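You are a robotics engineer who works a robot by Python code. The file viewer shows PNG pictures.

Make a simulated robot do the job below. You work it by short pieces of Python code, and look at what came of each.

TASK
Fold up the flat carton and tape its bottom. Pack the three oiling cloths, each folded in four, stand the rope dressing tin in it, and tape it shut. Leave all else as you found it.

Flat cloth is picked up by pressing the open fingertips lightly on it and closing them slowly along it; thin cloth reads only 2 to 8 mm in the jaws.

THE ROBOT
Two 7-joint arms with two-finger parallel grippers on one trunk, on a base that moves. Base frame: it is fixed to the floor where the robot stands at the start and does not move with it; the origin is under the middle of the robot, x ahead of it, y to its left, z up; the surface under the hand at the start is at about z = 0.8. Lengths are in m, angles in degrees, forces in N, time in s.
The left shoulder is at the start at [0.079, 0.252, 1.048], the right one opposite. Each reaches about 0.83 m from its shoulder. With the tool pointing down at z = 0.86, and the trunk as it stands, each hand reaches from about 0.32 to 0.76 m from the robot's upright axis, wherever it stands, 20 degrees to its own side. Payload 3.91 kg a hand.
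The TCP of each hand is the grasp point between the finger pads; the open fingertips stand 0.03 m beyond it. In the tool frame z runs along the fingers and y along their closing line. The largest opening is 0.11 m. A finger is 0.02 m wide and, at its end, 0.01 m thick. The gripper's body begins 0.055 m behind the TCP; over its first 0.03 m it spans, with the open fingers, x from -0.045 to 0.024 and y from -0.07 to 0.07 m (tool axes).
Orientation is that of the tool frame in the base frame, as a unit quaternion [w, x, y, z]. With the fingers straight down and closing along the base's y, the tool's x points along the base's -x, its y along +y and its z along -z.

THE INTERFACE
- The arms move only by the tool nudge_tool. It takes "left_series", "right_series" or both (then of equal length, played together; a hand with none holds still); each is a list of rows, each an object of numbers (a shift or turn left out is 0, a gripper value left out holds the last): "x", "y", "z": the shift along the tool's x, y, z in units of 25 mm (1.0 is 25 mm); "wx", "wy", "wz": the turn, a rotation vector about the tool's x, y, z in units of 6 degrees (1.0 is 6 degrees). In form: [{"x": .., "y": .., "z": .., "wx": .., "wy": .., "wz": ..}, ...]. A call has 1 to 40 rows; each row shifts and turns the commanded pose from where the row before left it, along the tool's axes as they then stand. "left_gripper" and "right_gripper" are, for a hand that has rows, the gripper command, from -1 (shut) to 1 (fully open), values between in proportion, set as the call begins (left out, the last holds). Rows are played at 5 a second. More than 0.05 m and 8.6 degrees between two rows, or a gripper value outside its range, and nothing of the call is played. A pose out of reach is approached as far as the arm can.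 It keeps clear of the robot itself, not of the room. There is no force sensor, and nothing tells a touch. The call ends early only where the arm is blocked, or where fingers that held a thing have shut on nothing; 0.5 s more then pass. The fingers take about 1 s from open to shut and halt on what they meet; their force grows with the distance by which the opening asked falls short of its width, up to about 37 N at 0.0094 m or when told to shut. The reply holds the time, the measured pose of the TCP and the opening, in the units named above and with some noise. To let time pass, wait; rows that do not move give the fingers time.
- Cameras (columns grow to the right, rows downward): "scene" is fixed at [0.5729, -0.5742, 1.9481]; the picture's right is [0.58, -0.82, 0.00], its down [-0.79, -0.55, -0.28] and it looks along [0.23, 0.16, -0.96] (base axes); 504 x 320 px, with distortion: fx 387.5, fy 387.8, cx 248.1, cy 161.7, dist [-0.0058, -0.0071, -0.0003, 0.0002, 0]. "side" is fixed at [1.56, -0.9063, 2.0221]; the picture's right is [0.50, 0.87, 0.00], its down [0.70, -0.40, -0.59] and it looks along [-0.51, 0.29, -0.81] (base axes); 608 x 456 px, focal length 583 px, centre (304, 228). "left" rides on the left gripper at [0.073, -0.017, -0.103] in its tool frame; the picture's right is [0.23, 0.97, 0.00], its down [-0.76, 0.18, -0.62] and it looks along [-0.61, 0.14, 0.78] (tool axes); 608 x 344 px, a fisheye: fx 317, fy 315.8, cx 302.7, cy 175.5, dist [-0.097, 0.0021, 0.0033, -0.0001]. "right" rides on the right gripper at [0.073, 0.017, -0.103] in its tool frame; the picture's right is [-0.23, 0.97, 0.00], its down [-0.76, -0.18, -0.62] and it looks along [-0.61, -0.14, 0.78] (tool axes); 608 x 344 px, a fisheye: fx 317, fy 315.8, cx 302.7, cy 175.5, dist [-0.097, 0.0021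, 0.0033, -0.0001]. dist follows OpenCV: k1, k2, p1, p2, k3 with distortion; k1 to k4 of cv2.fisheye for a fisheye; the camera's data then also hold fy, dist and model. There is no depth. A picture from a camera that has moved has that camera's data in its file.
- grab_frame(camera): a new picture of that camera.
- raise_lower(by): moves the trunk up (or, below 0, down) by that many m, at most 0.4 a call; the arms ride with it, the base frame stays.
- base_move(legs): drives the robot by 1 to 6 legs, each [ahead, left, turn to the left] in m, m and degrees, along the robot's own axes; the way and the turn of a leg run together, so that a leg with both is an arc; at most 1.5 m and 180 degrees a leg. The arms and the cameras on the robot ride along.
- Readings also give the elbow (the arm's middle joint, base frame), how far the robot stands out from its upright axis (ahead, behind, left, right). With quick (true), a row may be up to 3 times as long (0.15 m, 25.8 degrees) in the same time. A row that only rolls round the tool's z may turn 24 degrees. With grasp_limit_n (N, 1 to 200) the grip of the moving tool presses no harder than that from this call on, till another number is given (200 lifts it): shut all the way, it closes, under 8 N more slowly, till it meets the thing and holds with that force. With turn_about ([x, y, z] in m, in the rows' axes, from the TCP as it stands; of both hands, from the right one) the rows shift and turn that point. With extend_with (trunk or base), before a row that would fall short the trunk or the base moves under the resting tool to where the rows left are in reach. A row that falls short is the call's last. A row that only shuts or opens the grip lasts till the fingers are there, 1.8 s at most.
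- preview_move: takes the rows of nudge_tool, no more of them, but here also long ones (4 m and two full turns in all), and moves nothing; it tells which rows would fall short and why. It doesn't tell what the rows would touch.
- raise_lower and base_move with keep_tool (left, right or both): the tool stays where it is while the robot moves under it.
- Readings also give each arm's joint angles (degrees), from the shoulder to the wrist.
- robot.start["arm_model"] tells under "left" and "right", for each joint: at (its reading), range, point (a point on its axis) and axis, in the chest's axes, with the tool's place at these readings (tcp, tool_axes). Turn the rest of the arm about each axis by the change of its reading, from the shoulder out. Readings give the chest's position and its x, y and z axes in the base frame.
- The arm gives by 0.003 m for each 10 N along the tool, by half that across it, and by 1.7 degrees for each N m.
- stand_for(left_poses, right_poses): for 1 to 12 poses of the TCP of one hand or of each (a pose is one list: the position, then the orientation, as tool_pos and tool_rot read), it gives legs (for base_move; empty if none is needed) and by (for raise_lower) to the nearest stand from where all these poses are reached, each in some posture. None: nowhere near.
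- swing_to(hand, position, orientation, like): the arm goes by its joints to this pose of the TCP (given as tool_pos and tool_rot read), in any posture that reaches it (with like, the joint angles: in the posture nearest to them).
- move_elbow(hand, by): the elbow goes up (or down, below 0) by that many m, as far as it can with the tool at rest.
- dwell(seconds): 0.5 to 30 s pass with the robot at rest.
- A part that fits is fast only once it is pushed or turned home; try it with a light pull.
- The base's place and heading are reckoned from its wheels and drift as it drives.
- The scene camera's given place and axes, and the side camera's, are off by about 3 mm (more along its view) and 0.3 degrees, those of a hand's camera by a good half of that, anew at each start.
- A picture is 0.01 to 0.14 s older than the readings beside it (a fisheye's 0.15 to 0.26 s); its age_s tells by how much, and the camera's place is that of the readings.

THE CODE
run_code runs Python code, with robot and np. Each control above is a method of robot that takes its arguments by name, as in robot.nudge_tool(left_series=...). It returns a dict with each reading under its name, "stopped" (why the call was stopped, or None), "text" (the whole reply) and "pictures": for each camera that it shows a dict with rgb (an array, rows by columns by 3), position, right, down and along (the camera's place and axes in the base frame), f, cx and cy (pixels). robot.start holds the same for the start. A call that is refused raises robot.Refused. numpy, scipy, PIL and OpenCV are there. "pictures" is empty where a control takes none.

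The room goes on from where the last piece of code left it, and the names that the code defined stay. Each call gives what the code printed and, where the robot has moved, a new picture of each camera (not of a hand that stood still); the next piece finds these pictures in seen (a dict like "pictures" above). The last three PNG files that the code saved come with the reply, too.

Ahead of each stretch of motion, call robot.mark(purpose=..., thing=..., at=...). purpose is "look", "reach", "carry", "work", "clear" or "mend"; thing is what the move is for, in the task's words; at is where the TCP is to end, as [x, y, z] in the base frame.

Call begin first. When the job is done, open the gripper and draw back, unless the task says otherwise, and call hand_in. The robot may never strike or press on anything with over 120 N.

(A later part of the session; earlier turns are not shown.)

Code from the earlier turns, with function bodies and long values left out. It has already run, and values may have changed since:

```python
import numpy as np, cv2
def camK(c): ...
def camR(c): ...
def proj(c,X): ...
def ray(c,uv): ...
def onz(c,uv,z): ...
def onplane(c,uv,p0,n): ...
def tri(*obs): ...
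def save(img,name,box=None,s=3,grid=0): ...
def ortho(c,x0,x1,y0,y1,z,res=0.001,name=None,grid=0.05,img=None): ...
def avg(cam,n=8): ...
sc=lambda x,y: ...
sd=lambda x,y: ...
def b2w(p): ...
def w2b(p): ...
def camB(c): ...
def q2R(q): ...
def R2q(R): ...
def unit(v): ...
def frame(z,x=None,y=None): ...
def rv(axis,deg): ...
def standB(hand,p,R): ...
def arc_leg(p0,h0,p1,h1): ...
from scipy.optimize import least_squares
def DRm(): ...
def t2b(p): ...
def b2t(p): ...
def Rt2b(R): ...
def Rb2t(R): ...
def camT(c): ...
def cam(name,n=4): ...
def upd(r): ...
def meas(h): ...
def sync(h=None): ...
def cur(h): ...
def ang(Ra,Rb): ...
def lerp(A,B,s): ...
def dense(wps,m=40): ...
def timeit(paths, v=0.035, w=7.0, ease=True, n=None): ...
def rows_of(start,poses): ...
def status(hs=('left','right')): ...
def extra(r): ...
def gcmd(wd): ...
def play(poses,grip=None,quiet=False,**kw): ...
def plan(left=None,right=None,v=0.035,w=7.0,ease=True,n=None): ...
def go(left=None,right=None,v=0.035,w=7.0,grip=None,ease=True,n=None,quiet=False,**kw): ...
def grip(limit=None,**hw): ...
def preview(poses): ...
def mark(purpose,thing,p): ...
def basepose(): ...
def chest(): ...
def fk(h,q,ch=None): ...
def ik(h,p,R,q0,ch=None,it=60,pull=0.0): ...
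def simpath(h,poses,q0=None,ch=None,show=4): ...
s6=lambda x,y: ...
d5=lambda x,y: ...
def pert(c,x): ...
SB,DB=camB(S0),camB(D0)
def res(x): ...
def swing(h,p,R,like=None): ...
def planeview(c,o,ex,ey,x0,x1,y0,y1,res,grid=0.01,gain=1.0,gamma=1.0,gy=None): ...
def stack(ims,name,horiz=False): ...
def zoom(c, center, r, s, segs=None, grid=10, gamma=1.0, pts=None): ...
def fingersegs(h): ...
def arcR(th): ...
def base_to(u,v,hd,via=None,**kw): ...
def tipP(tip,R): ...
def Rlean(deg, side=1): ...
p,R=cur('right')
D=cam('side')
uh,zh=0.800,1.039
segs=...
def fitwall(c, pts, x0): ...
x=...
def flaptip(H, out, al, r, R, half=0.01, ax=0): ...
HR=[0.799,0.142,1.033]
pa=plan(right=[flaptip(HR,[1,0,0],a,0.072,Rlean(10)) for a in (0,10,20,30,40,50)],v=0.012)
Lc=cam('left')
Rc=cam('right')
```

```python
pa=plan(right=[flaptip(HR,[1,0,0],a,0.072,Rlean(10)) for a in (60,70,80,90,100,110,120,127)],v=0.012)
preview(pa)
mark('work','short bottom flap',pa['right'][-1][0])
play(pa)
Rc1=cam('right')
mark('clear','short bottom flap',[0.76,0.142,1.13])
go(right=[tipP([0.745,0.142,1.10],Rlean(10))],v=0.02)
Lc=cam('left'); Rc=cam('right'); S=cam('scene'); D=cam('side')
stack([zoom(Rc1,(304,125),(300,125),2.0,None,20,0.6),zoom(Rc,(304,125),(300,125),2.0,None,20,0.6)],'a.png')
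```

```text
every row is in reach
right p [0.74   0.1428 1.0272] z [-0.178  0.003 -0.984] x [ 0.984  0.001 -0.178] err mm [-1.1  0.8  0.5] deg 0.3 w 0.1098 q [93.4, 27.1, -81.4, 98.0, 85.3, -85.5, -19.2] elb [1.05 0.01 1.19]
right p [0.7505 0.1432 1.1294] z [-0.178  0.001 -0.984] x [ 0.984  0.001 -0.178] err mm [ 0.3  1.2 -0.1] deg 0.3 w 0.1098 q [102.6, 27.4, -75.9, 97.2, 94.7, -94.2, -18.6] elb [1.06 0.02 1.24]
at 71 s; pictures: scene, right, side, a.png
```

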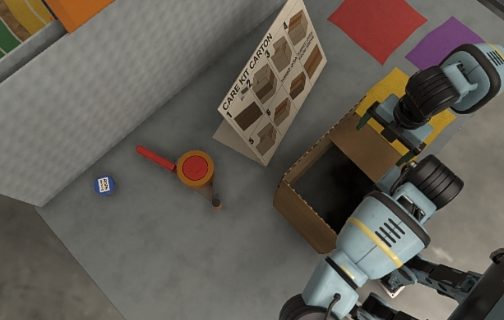

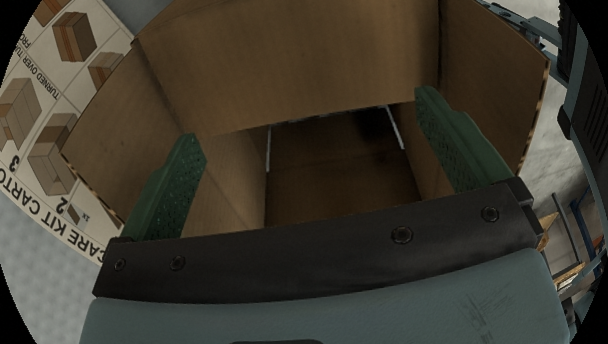

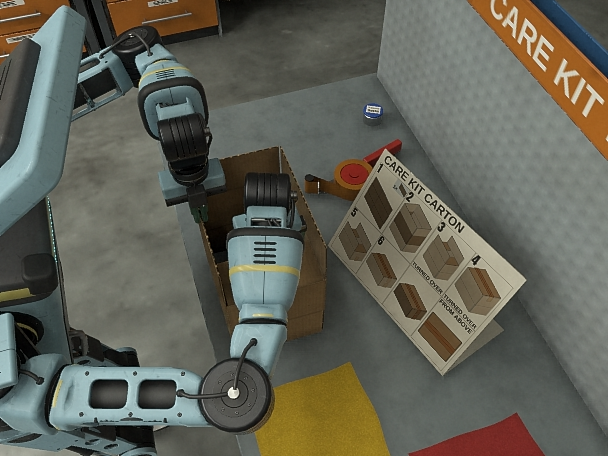

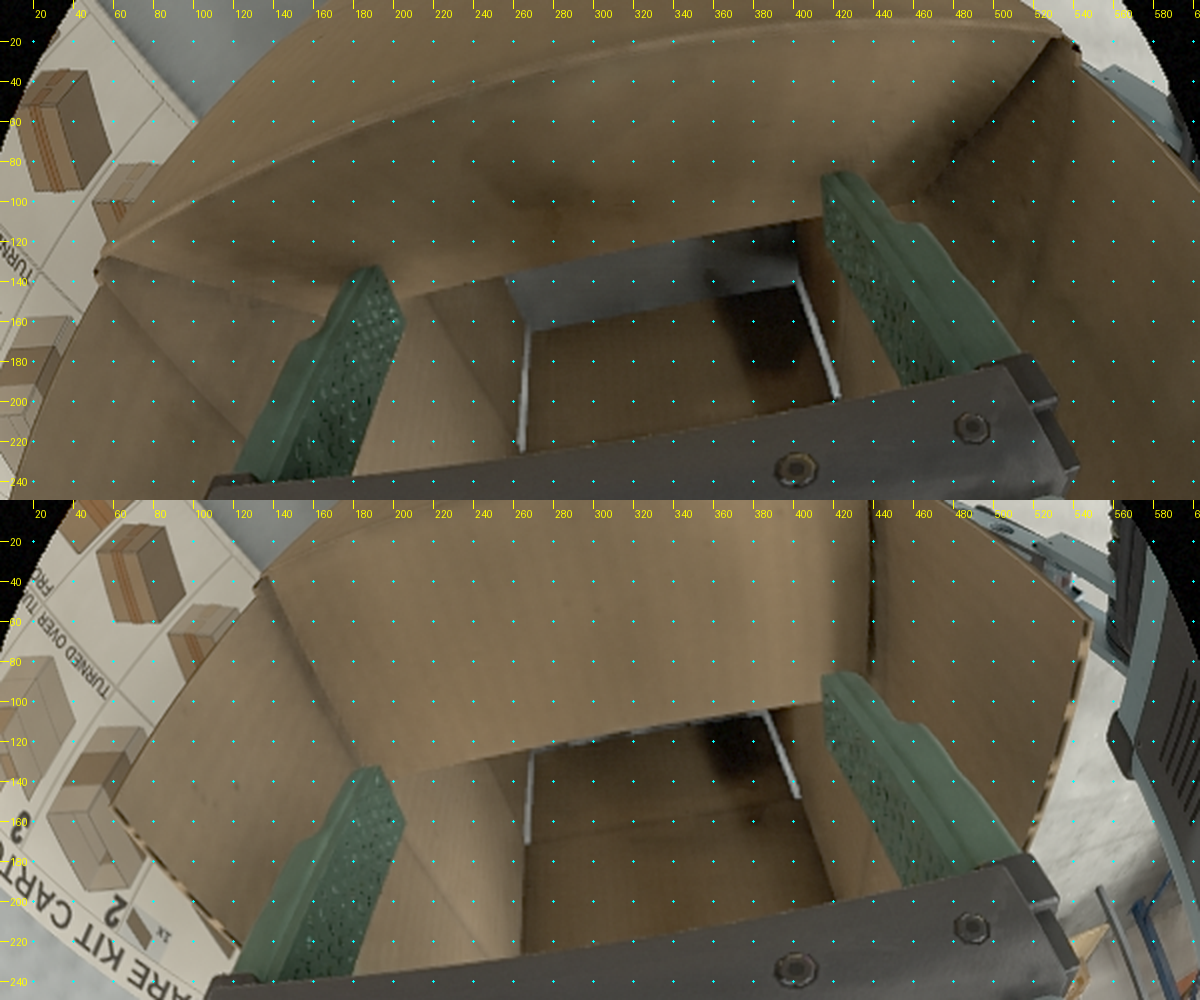

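```python
pa=plan(right=[tipP([0.745,0.15,1.165],Rlean(8)),tipP([0.745,0.242,1.165],Rlean(5)),tipP([0.745,0.242,1.10],Rlean(5))],v=0.03)
mark('reach','carton',pa['right'][-1][0])
play(pa,grip={'right':0.05}); grip(15,right=0.0)
p,R=cur('left')
mark('reach','short bottom flap',[0.48,0.142,1.14])
go(left=[(p,R)],grip={'left':0.05},n=2,quiet=True)
pa=plan(left=[(p+[0,0,0.045],R),tipP([0.50,0.13,1.17],Rlean(10,-1)),tipP([0.48,0.142,1.15],Rlean(10,-1)),tipP([0.485,0.142,1.11],Rlean(10,-1))],v=0.03)
preview(pa); play(pa,grip={'left':0.11})
Lc=cam('left')
zoom(Lc,(304,125),(300,125),2.5,None,20,0.8).save('a.png')
```

```text
right p [0.7475 0.2427 1.1298] z [-0.092 -0.    -0.996] x [ 0.996  0.002 -0.092] err mm [-0.1  0.7 -0.1] deg 0.3 w 0.0547 q [105.4, 14.9, -78.6, 66.5, 90.5, -97.8, -37.0] elb [0.99 0.04 1.26]
right p [0.748  0.243  1.1301] z [-0.091  0.004 -0.996] x [ 0.996  0.002 -0.091] err mm [0.4 1.  0.2] deg 0.3 w 0.003 q [105.5, 15.1, -78.6, 66.8, 90.3, -97.7, -36.8] elb [0.99 0.04 1.26]
every row is in reach
left p [0.4798 0.142  1.1394] z [ 0.172 -0.001 -0.985] x [-0.985 -0.001 -0.172] err mm [ 0.   0.  -0.1] deg 0.1 w 0.1098 q [105.7, 44.2, -78.2, 101.0, 100.1, -94.7, -32.6] elb [ 0.21 -0.05  1.25]
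at 79 s; pictures: scene, right, left, side, a.png
```

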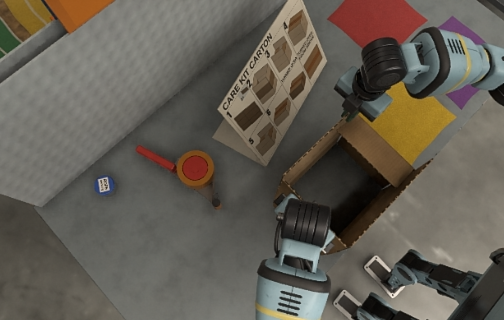

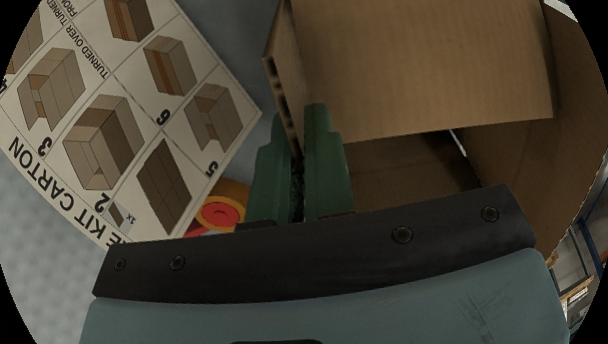

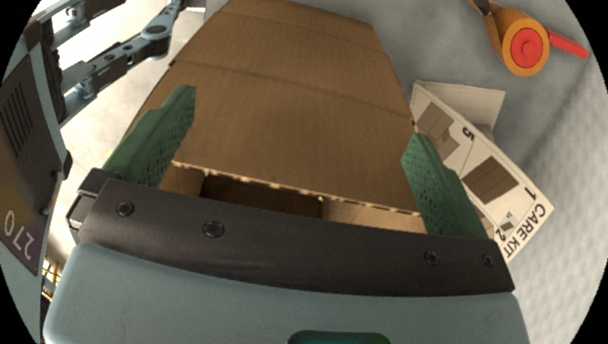

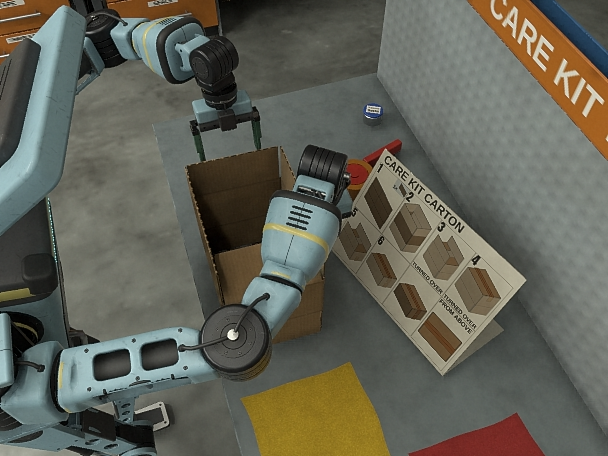

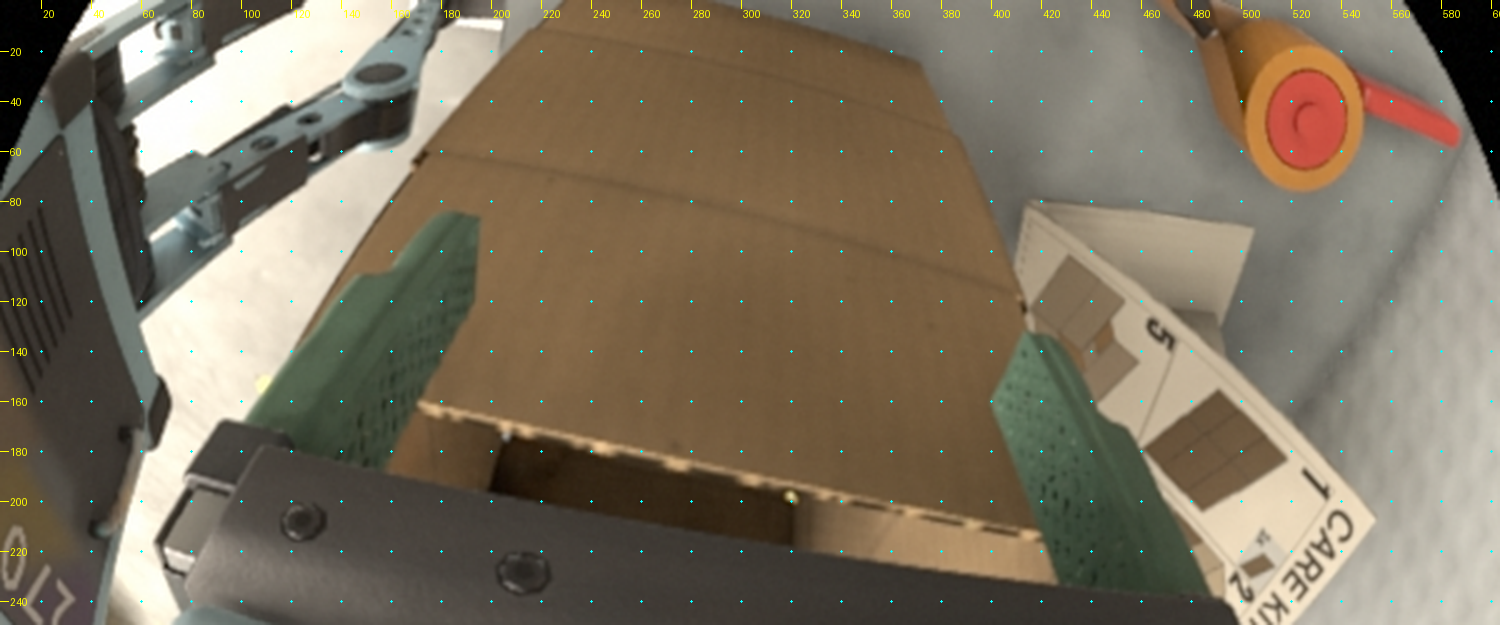

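```python
x=fitwall(Lc,[(0.003,0.225,(175,60.5)),(0.197,0.225,(410,117.5)),(0.197,0.1,(385,54)),(0.197,0,(371,25)),(0.003,0.1,(218,10))],[0.516,0.043,0.81,0.0])
print(onplane(Lc,(250,180),[x[0],x[1],0],[np.cos(x[3]),-np.sin(x[3]),0]))
HL=np.array([x[0]+0.1*np.sin(x[3])+0.002,x[1]+0.1,x[2]+0.225]); print(HL)
assert np.linalg.norm(HL-[0.519,0.142,1.034])<0.012
pa=plan(left=[flaptip(HL,[-1,0,0],a,0.072,Rlean(10,-1)) for a in (0,10,20,30,40,50,60,70,80,90,100,110,120,127)],v=0.014)
preview(pa)
mark('work','short bottom flap',pa['left'][-1][0])
play(pa)
mark('clear','short bottom flap',[0.57,0.142,1.19])
go(left=[tipP([0.575,0.142,1.165],Rlean(10,-1))],v=0.03)
Lc=cam('left'); Rc=cam('right'); S=cam('scene'); D=cam('side')
stack([zoom(Lc,(304,125),(300,125),2.0,None,20,0.8),zoom(Rc,(304,125),(300,125),2.0,None,20,0.7)],'a.png')
```

```text
[0.51   0.0412 0.8018] 2.9924687393830376 [-0.  -0.3 -0.   0.7 -0.5 -0.8  0.4 -0.3  0.3  0.5]
[0.5142 0.1224 1.1265]
[0.5172 0.1412 1.0268]
every row is in reach
left p [0.5761 0.1415 1.022 ] z [ 0.174  0.003 -0.985] x [-0.985  0.005 -0.174] err mm [1.  0.3 1.6] deg 0.3 w 0.1098 q [96.3, 32.0, -86.2, 99.6, 88.4, -82.0, -24.1] elb [ 0.27 -0.01  1.2 ]
left p [0.5701 0.1423 1.1945] z [ 0.174 -0.003 -0.985] x [-0.985  0.003 -0.174] err mm [ 0.3  0.3 -0. ] deg 0.2 w 0.1098 q [111.5, 30.0, -76.5, 94.2, 103.3, -97.9, -23.8] elb [ 0.28 -0.01  1.29]
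at 85 s; pictures: scene, left, side, a.png
```

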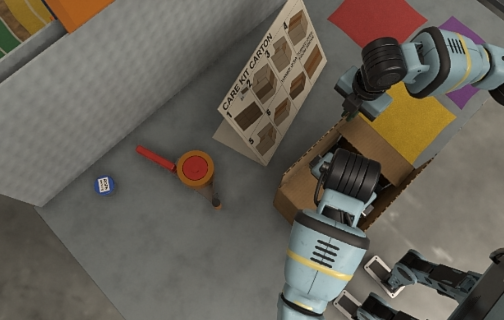

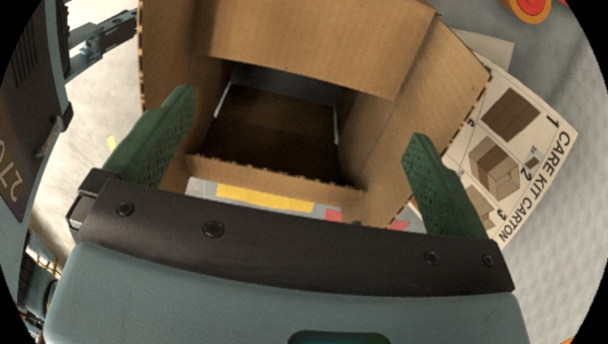

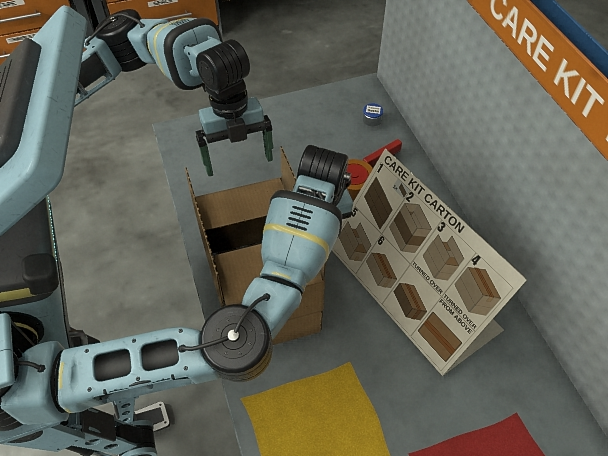

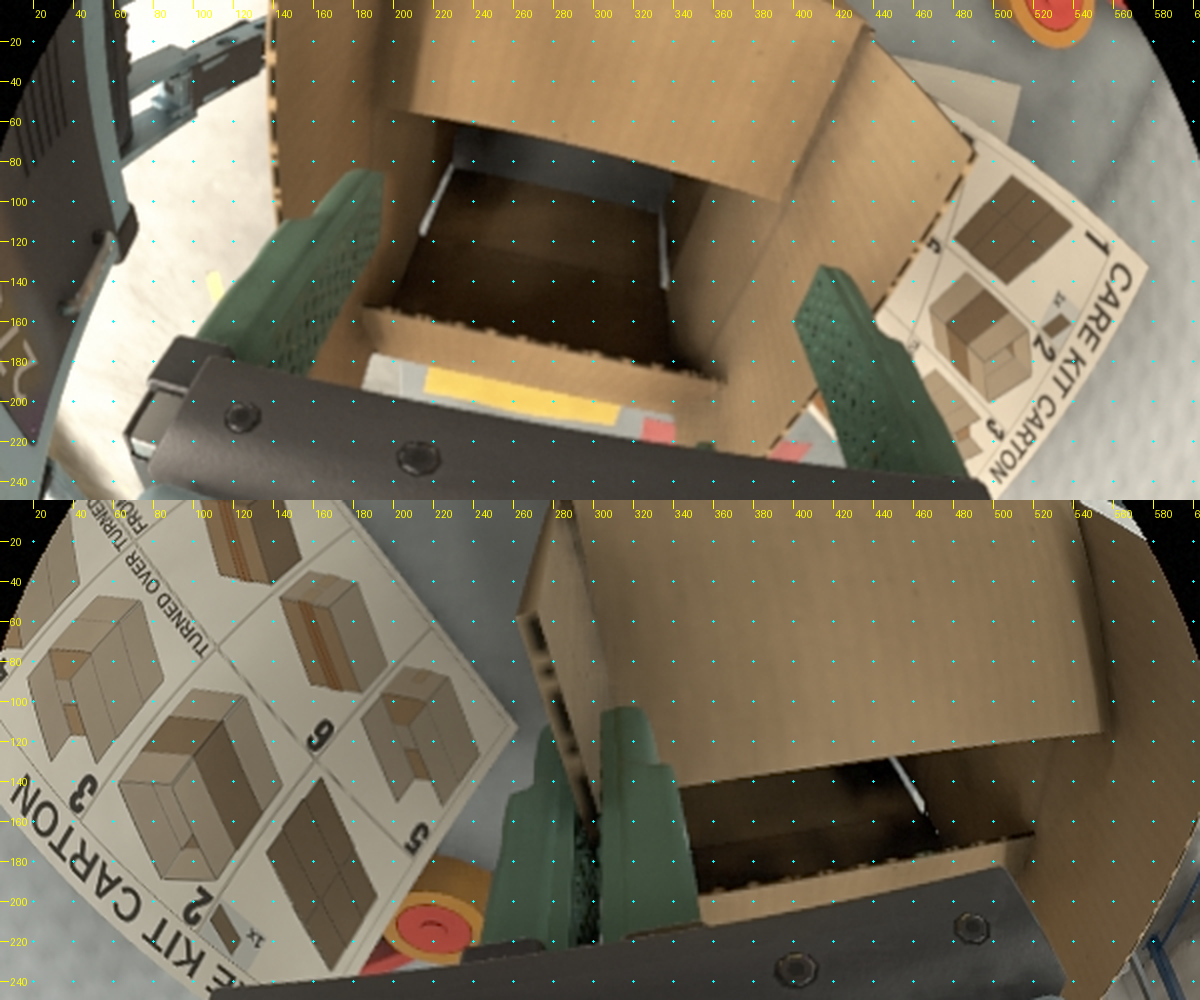

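```python
RLl=Rlean(10,-1)
HN=np.array([0.635,0.0425,1.031])
pa=plan(left=[tipP([0.63,0.0,1.165],RLl),tipP([0.635,0.0,1.11],RLl)]+[flaptip(HN,[0,-1,0],a,0.072,RLl,ax=1,half=0.008) for a in (0,15,30,45,60,70,80,88)],v=0.018)
preview(pa)
mark('work','long bottom flap',pa['left'][-1][0])
play(pa,grip={'left':0.0})
Lc=cam('left'); Rc=cam('right'); S=cam('scene'); D=cam('side')
stack([zoom(Lc,(304,125),(300,125),2.0,None,20,0.8),zoom(Rc,(304,125),(300,125),2.0,None,20,0.7)],'a.png')
```

```text
every row is in reach
NOTE stopped in row 19 (left hand): the arm was blocked; the commanded pose is now the measured one ['stopped in row 19 (left hand): the arm was blocked; the commanded pose is now the measured one']
left p [0.6258 0.0687 1.1388] z [ 0.162 -0.03  -0.986] x [-0.986  0.02  -0.163] err mm [ -4.  -45.7  73.5] deg 2.2 w 0.0057 q [107.7, 26.8, -79.7, 109.0, 101.0, -91.3, -8.8] elb [0.3  0.   1.27]
at 89 s; pictures: scene, right, left, side, a.png
```

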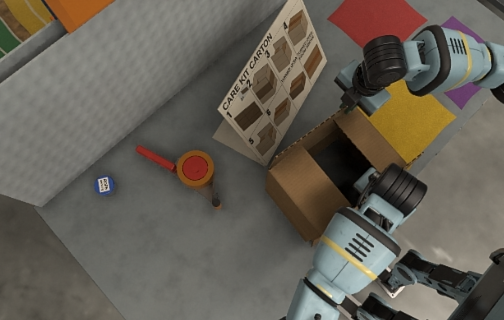

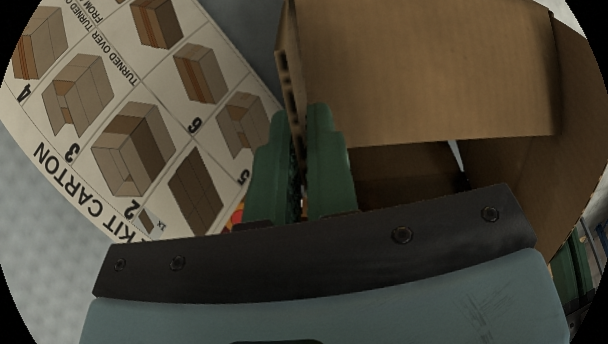

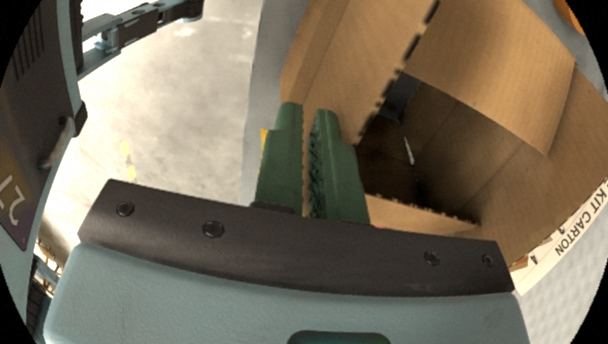

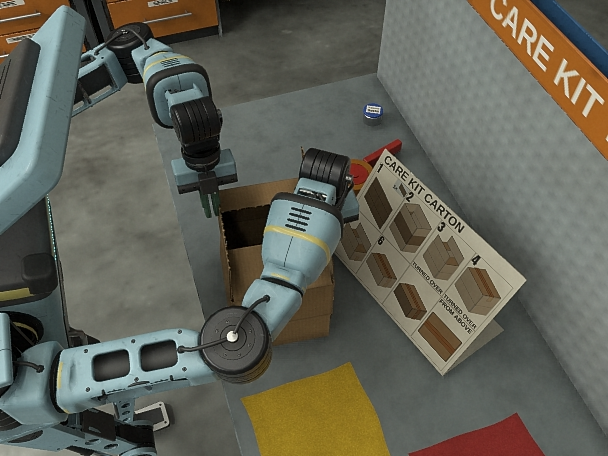

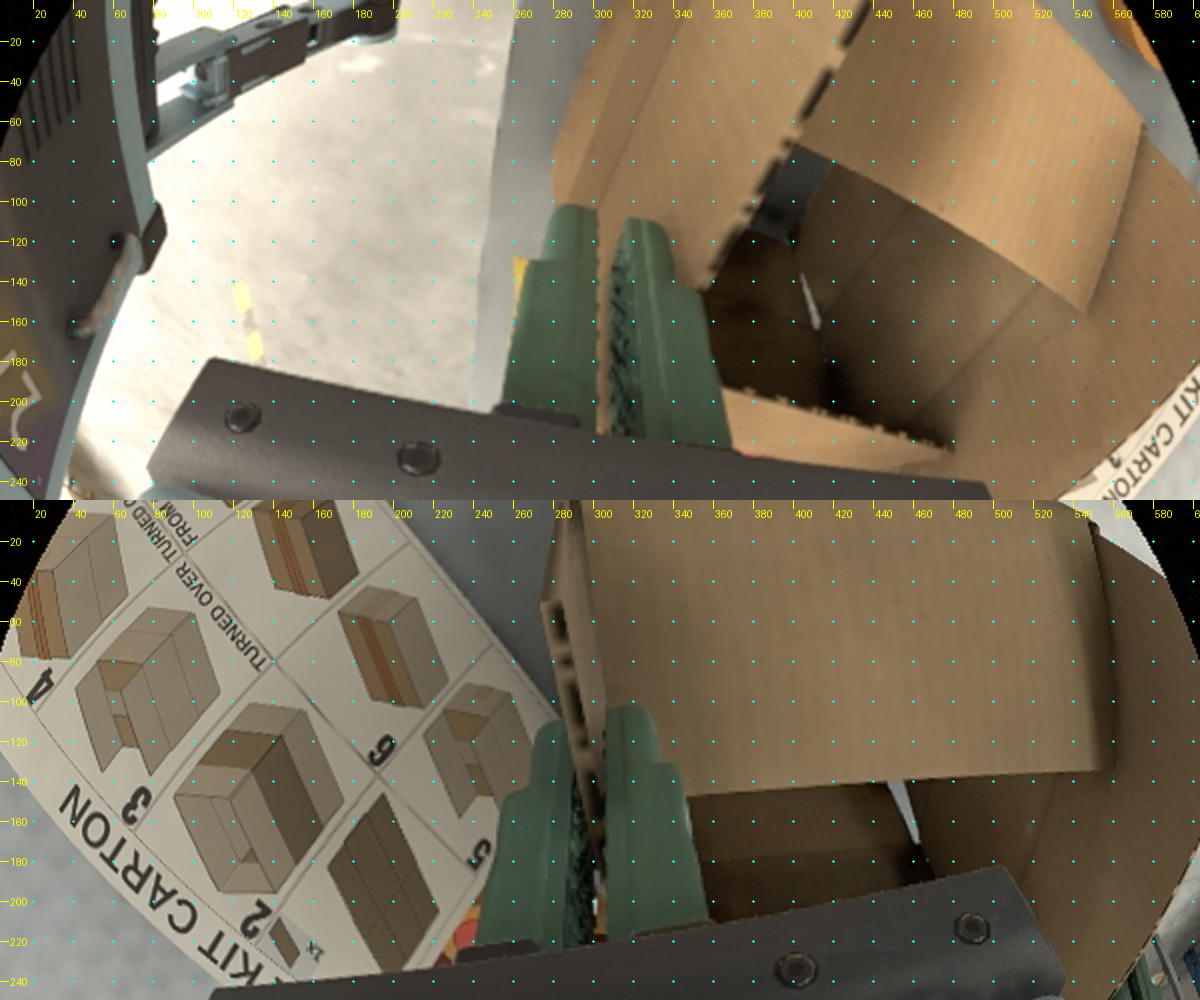

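```python
status(); sync('left')
zoom(S,(335,175),(95,85),7,None,10,0.7).save('a.png')
zoom(D,(270,255),(85,105),6,None,10,0.7).save('b.png')
print('rightW near tip',*tri((Lc,(362,192)),(Rc,(556,134))))
print('rightW far tip L',*tri((Lc,(479,223)),(S,(334,122))))
```

```text
left p [0.6258 0.0687 1.1388] z [ 0.162 -0.03  -0.986] x [-0.986  0.02  -0.163] err mm [0. 0. 0.] deg 0.0 w 0.0057 q [107.7, 26.8, -79.7, 109.0, 101.0, -91.3, -8.8] elb [0.3  0.   1.27]
right p [0.76   0.2579 1.129 ] z [-0.056  0.071 -0.996] x [ 0.997 -0.044 -0.06 ] err mm [12.4 15.9 -0.9] deg 5.1 w 0.0049 q [105.9, 15.7, -79.6, 66.6, 86.8, -96.3, -35.6] elb [0.99 0.04 1.26]
rightW near tip [0.7098 0.1097 1.0894] 0.017319789152657743
rightW far tip L [0.7221 0.2595 1.0765] 0.0019257243850990514
at 89 s; pictures: a.png, b.png
```

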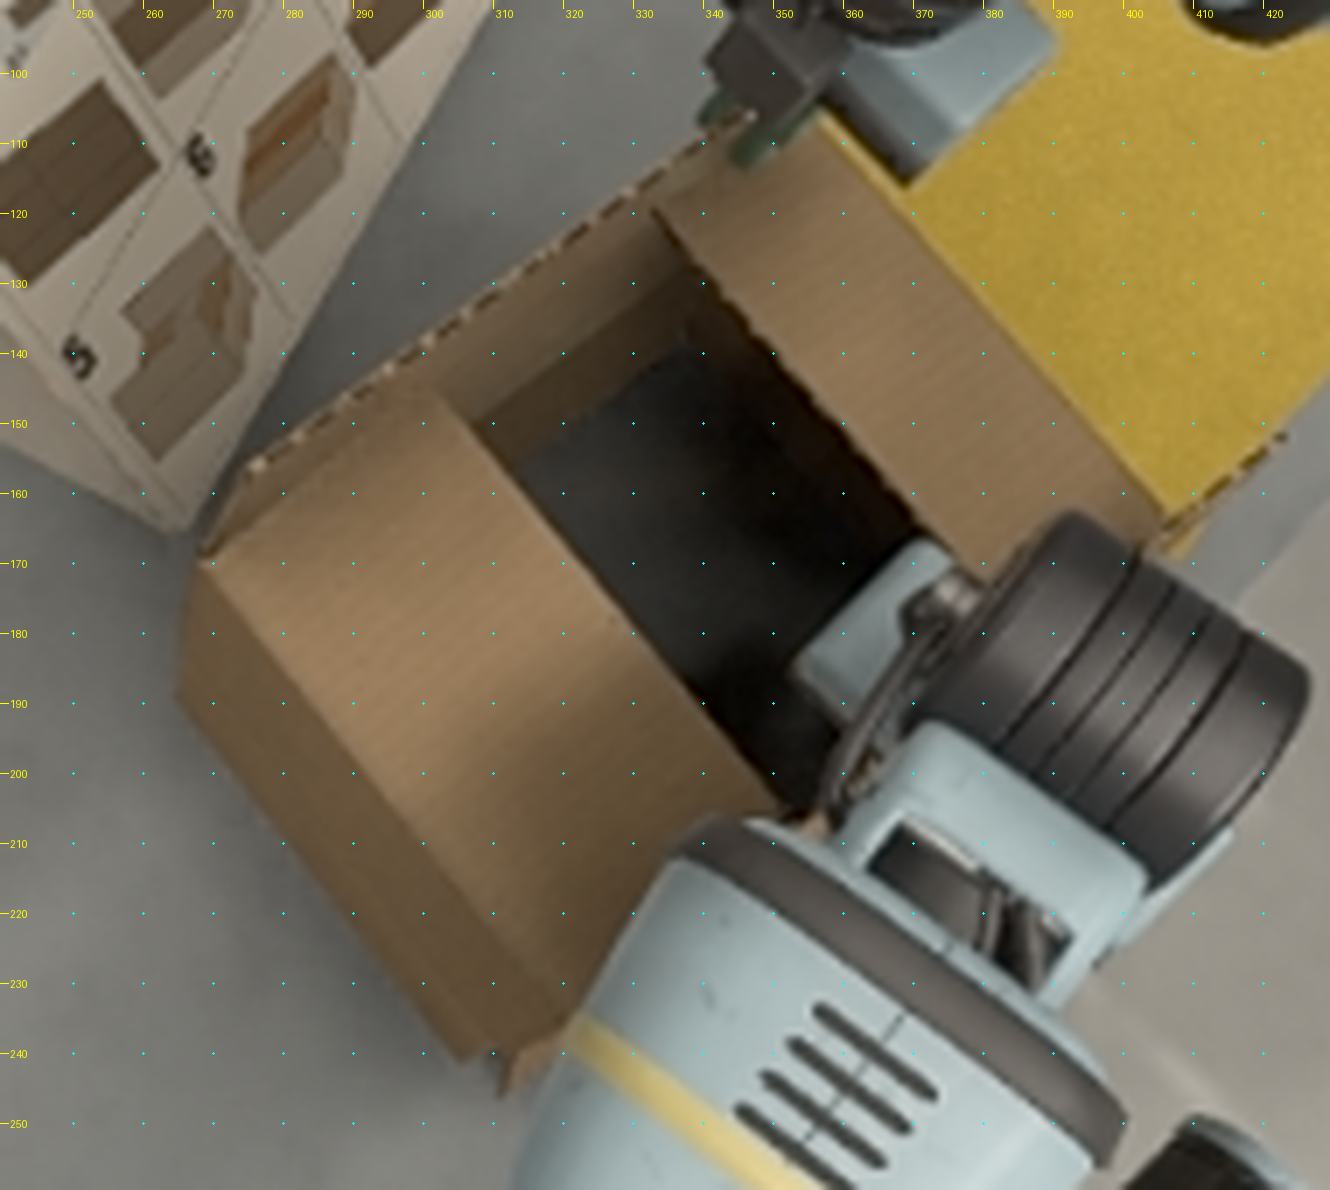

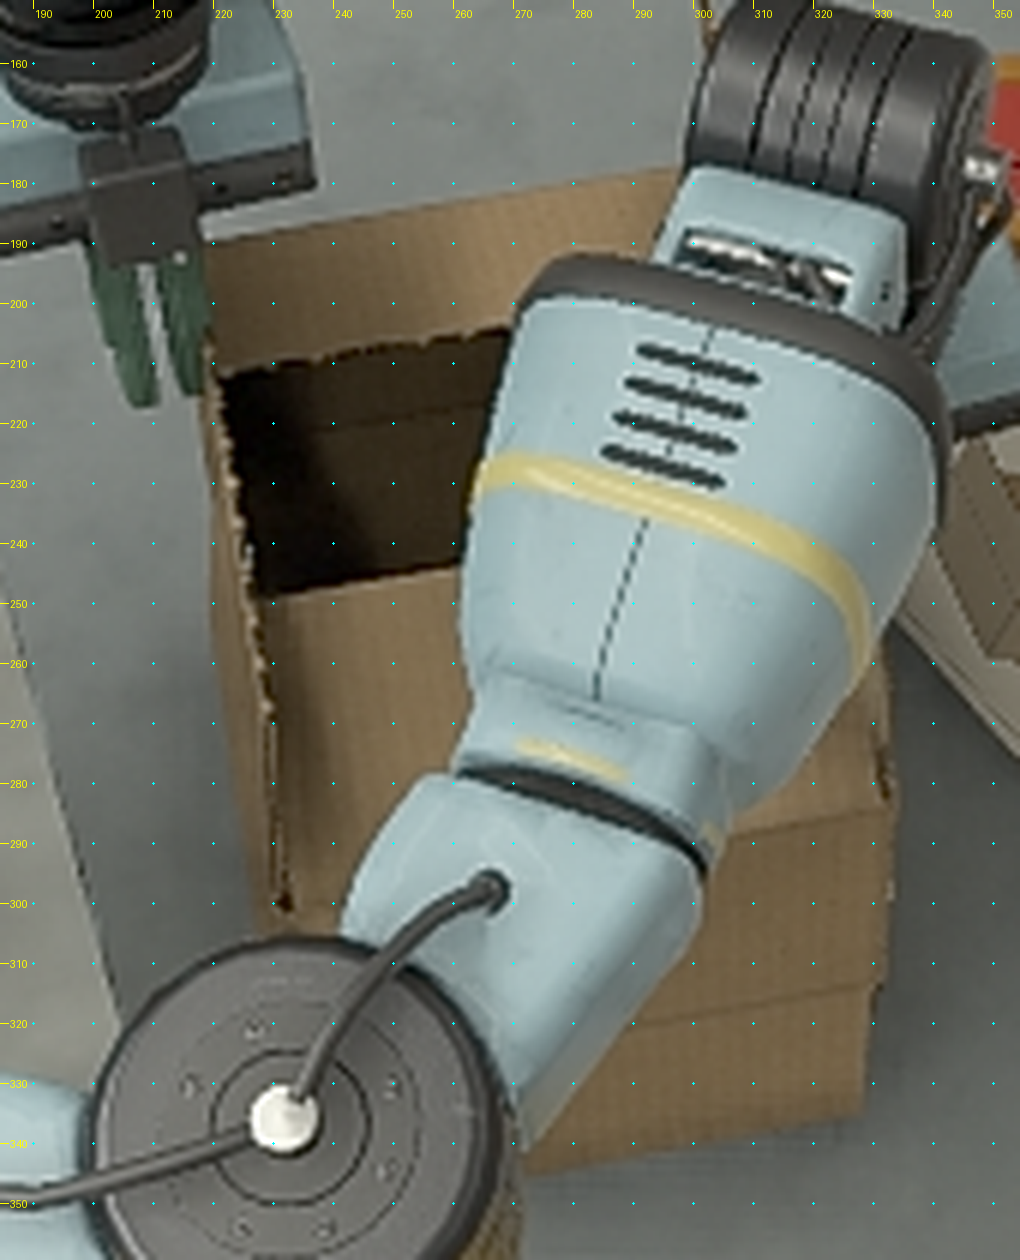

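```python
mark('mend','long bottom flap',[0.63,0.01,1.145])
go(left=[tipP([0.635,0.01,1.115],RLl)],v=0.015); status(['right'])
Lc=cam('left'); Rc=cam('right'); S=cam('scene'); D=cam('side')
stack([zoom(S,(335,175),(95,85),4.2,None,10,0.7),zoom(D,(270,255),(85,105),3.6,None,10,0.7)],'a.png',True)
stack([zoom(Lc,(304,125),(300,125),2.0,None,20,0.8),zoom(Rc,(304,125),(300,125),2.0,None,20,0.7)],'b.png')
```

```text
left p [0.6311 0.0122 1.1403] z [ 0.174  0.006 -0.985] x [-0.985 -0.007 -0.174] err mm [ 1.3  2.2 -4.2] deg 0.5 w 0.0068 q [108.8, 28.0, -79.3, 121.2, 100.6, -88.8, 3.8] elb [0.29 0.   1.27]
right p [0.7586 0.2556 1.1296] z [-0.061  0.044 -0.997] x [ 0.997 -0.033 -0.063] err mm [11.  13.6 -0.3] deg 3.5 w 0.003 q [105.7, 15.2, -79.4, 65.4, 87.9, -97.1, -36.8] elb [0.99 0.03 1.26]
at 90 s; pictures: scene, left, side, a.png, b.png
```

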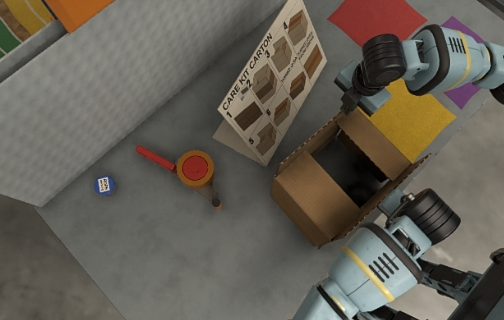

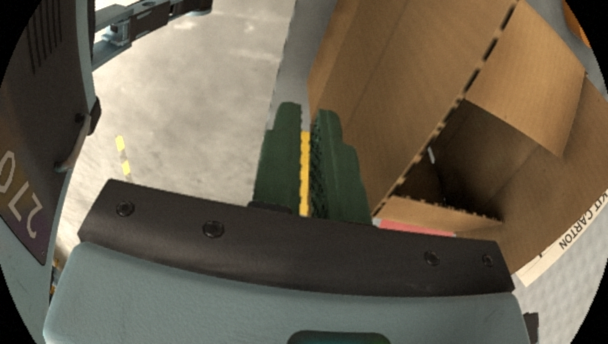

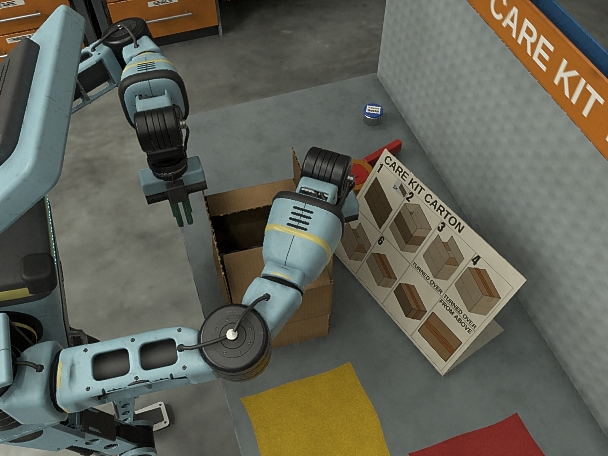

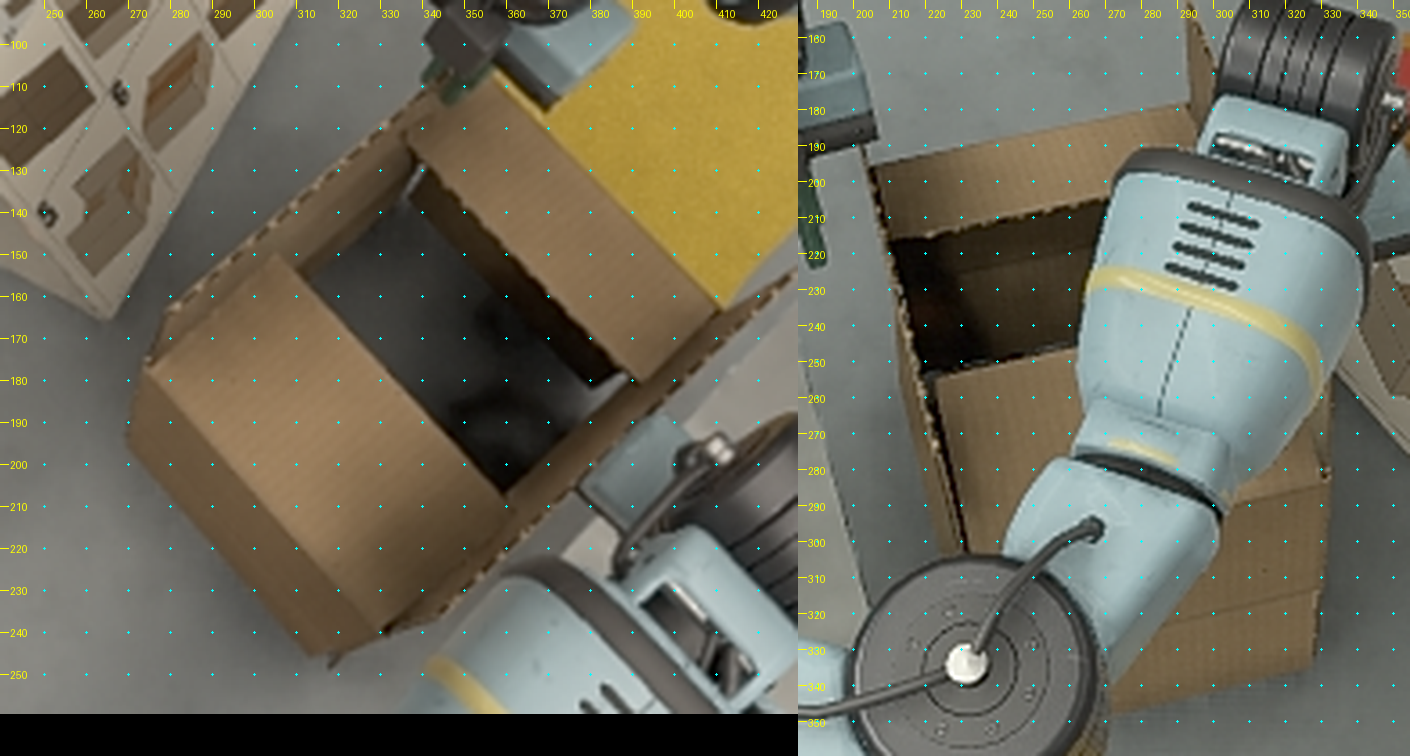

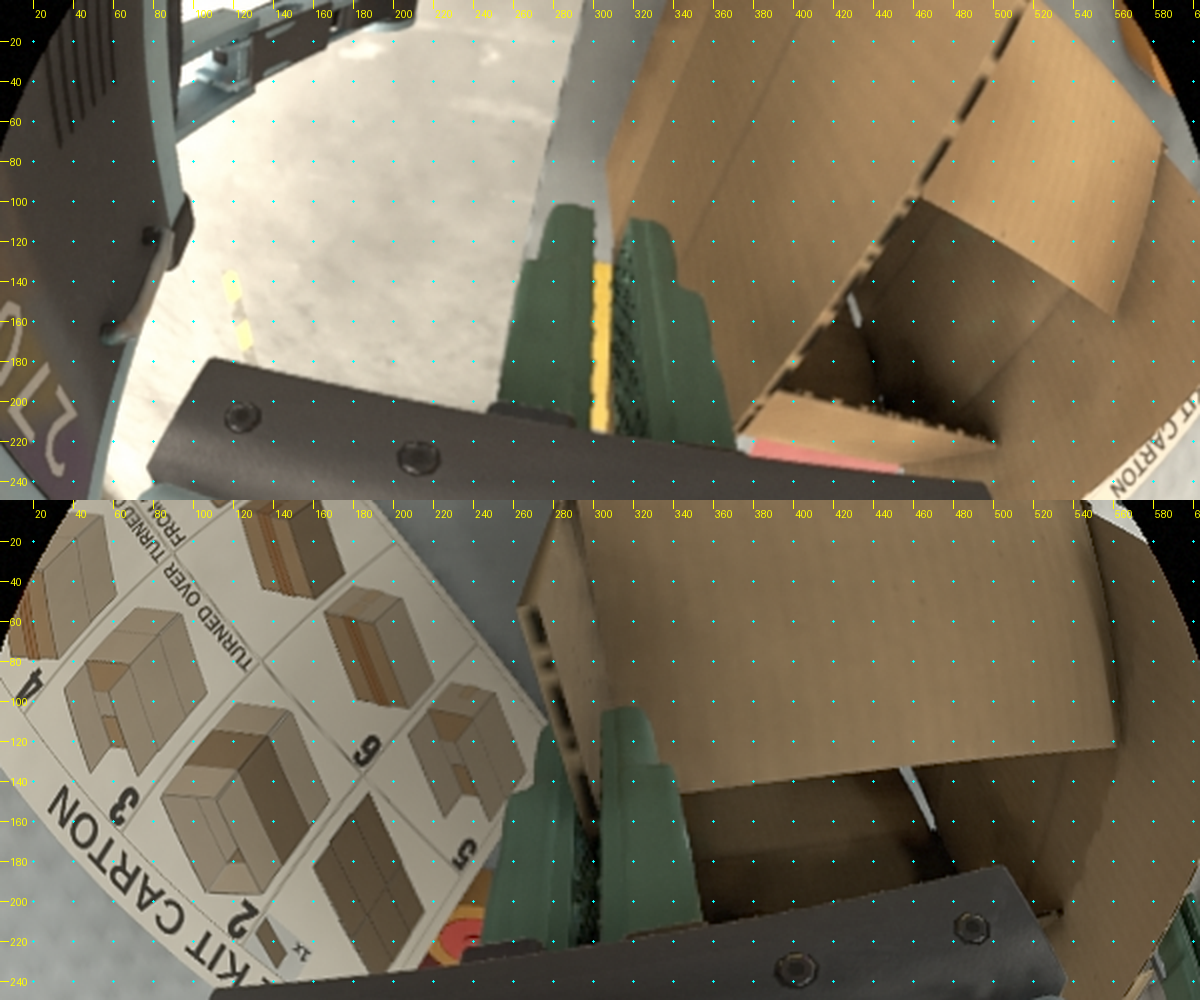

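```python
sync()
lib5=r'''
CL,CW,HW,FL,TH=0.280,0.199,0.125,0.100,0.004
def carton(x):
    # x: dict u,v,yaw,skew,zt (height of the short flaps' creases), aR,aL,aN,aF (fold angles); mid-board points
    e1=rv([0,0,1],x['yaw'])@[1,0,0]; e2=rv([0,0,1],x['yaw']-x['skew'])@[0,1,0]; c=np.array([x['u'],x['v'],x['zt']]); Z=np.array([0,0,1.])
    nW=np.cross(e2,Z); nL=np.cross(Z,e1); Pn={}
    for sx,a in((1,'R'),(-1,'L')):
        for sy,b in((1,'F'),(-1,'N')):
            k=c+sx*CL/2*e1+sy*CW/2*e2; Pn['c'+a+b]=k; Pn['d'+a+b]=k-HW*Z; Pn['b'+a+b]=k-(HW+FL)*Z
            h=k-sy*0.003*e2; al=np.radians(x['a'+a]); Pn['h'+a+b]=h; Pn['t'+a+b]=h+FL*(-sx*nW*np.sin(al)+Z*np.cos(al))
            h=k-sx*0.003*e1+TH*Z; al=np.radians(x['a'+b]); Pn['h'+b+a]=h; Pn['t'+b+a]=h+FL*(-sy*nL*np.sin(al)+Z*np.cos(al))
    return Pn
def cartonsegs(x,low=True):
    Pn=carton(x); S=[]
    for a,o in(('R','FN'),('L','FN'),('F','RL'),('N','RL')):
        q=[Pn['h'+a+o[0]],Pn['t'+a+o[0]],Pn['t'+a+o[1]],Pn['h'+a+o[1]]]; S+=[(q[i],q[(i+1)%4]) for i in range(4)]
    ks=['RF','RN','LN','LF']; b='b' if low else 'd'
    for i,k in enumerate(ks): S+=[(Pn['c'+k],Pn[b+k]),(Pn[b+k],Pn[b+ks[(i+1)%4]])]
    return S
def fitcarton(x0,obs,free):
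    def mk(p): x=dict(x0); x.update(zip(free,map(float,p))); return x
    def f(p):
        Pn=carton(mk(p)); return np.concatenate([proj(c,Pn[k])[0]-uv for c,d in obs for k,uv in d.items()])
    so=least_squares(f,[x0[k] for k in free],x_scale='jac',loss='soft_l1'); x=mk(so.x)
    print({k:round(v,4) for k,v in x.items()},'res',so.fun.round(1)); return x
'''
open('lib5.py','w').write(lib5); exec(lib5)
X=dict(u=0.66,v=0.16,yaw=-2,skew=3,zt=1.03,aR=70,aL=90,aN=0,aF=0)
X=fitcarton(X,[(S,dict(hRF=(356,105.5),hRN=(408.5,163),tRF=(336,121),tRN=(389.5,181),hLF=(275,178),hLN=(330,239),tLF=(304,150),tLN=(359,207),tFL=(279.5,163),bLF=(269.5,195),bLN=(314,245))),
 (D,dict(tRN=(223,254.5),tLN=(210,217),hLN=(206,195.5),hLF=(293,178),hRF=(330,281),bRF=(327.5,334),dRF=(329.5,313)))],['u','v','yaw','skew','zt','aR','aL','aF'])
stack([zoom(Lc,(304,125),(300,125),2.0,cartonsegs(X),20,0.8),zoom(Rc,(304,125),(300,125),2.0,cartonsegs(X),20,0.7)],'b.png')
```

```text
{'u': 0.6653, 'v': 0.1656, 'yaw': -2.7956, 'skew': 1.6455, 'zt': 1.0265, 'aR': 62.8333, 'aL': 65.9702, 'aN': 0, 'aF': 0.0049} res [-0.4  2.   1.3 -0.  -1.8  0.3  1.5  0.1  0.4 -1.  -0.9 -0.3  1.6 -0.8  3.   4.3 -0.8  0.7  0.2 -0.8  0.2  1.3  0.6 -0.9  1.6 -0.2  1.3  0.6 -0.7  1.4  0.1
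  1.2  0.3 -1.6 -0.2 -1.2]
at 90 s; pictures: b.png
```

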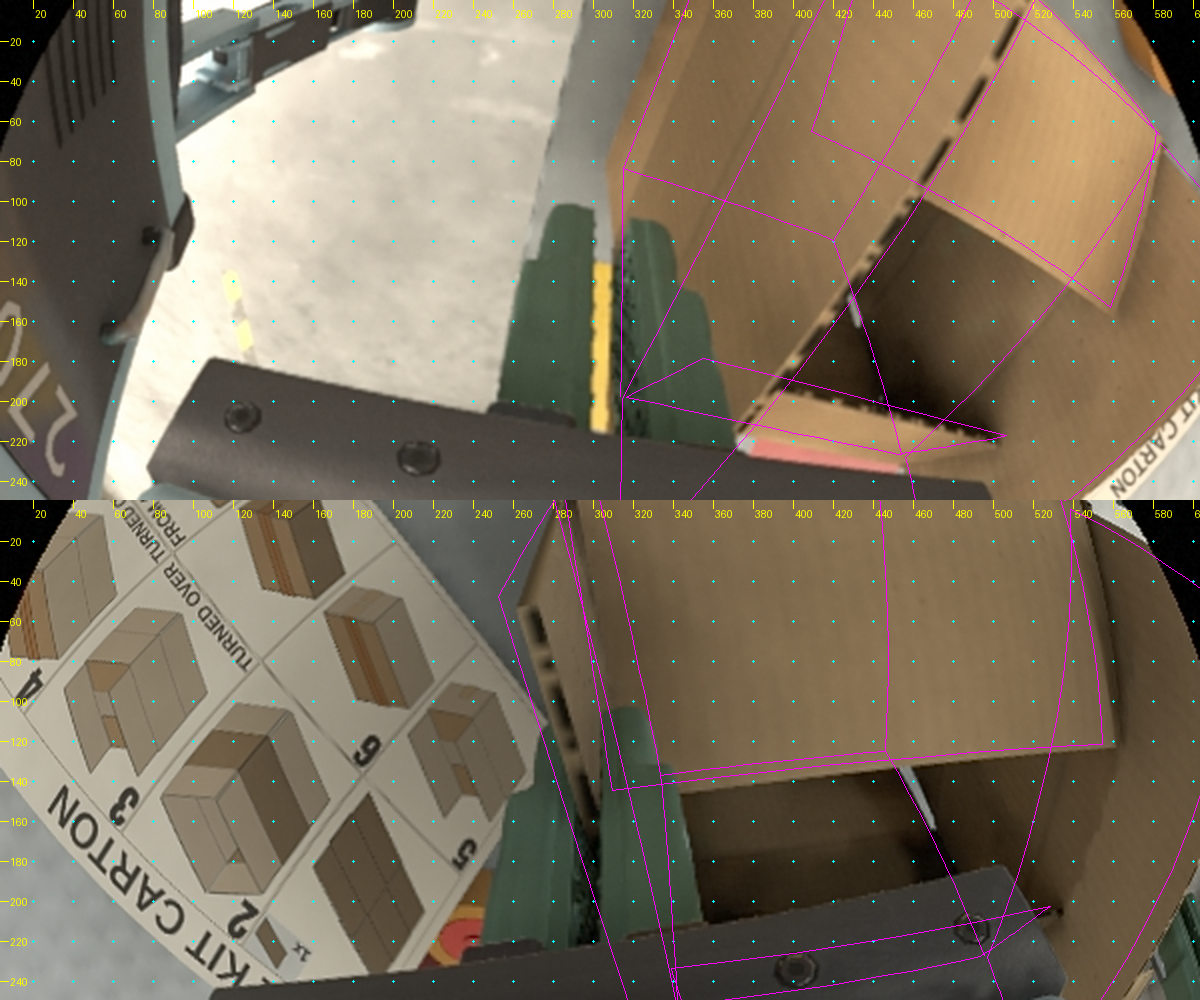

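```python
Yw=rv([0,0,1],X['yaw'])
RRw=Yw@frame([0,0,-1],x=[0,-1,0]); RLl=Yw@Rlean(25,-1)
p,R=cur('right')
mark('mend','short bottom flaps',[0.667,0.203,1.055])
go(right=[(p,R)],grip={'right':0.05},n=2,quiet=True)
pa=plan(right=[(p+[0,0,0.045],R),lerp((p+[0,0,0.05],R),tipP([0.668,0.203,1.16],RRw),0.6),tipP([0.668,0.203,1.15],RRw),tipP([0.668,0.203,1.09],RRw)],
        left=[tipP([0.575,0.035,1.105],RLl)],v=0.03,w=8)
preview(pa); play(pa,grip={'right':0.11,'left':0.0})
Lc=cam('left'); Rc=cam('right'); S=cam('scene'); D=cam('side')
stack([zoom(Lc,(304,125),(300,125),2.0,cartonsegs(X),20,0.8),zoom(Rc,(304,125),(300,125),2.0,cartonsegs(X),20,0.7)],'b.png')
```

```text
every row is in reach
left p [0.5627 0.0353 1.1324] z [ 0.424 -0.021 -0.906] x [-0.904  0.047 -0.424] err mm [ 0.4 -0.3  0.2] deg 0.2 w 0.0 q [98.7, 47.4, -72.6, 124.3, 103.0, -79.3, -16.7] elb [ 0.2  -0.06  1.23]
right p [0.6675 0.2026 1.1186] z [ 0.001  0.01  -1.   ] x [-0.048 -0.999 -0.01 ] err mm [-0.5 -0.4 -1.4] deg 0.6 w 0.1094 q [105.5, 4.6, -81.4, 66.9, 88.6, -99.0, 66.1] elb [0.93 0.04 1.26]
at 95 s; pictures: scene, right, left, side, b.png
```

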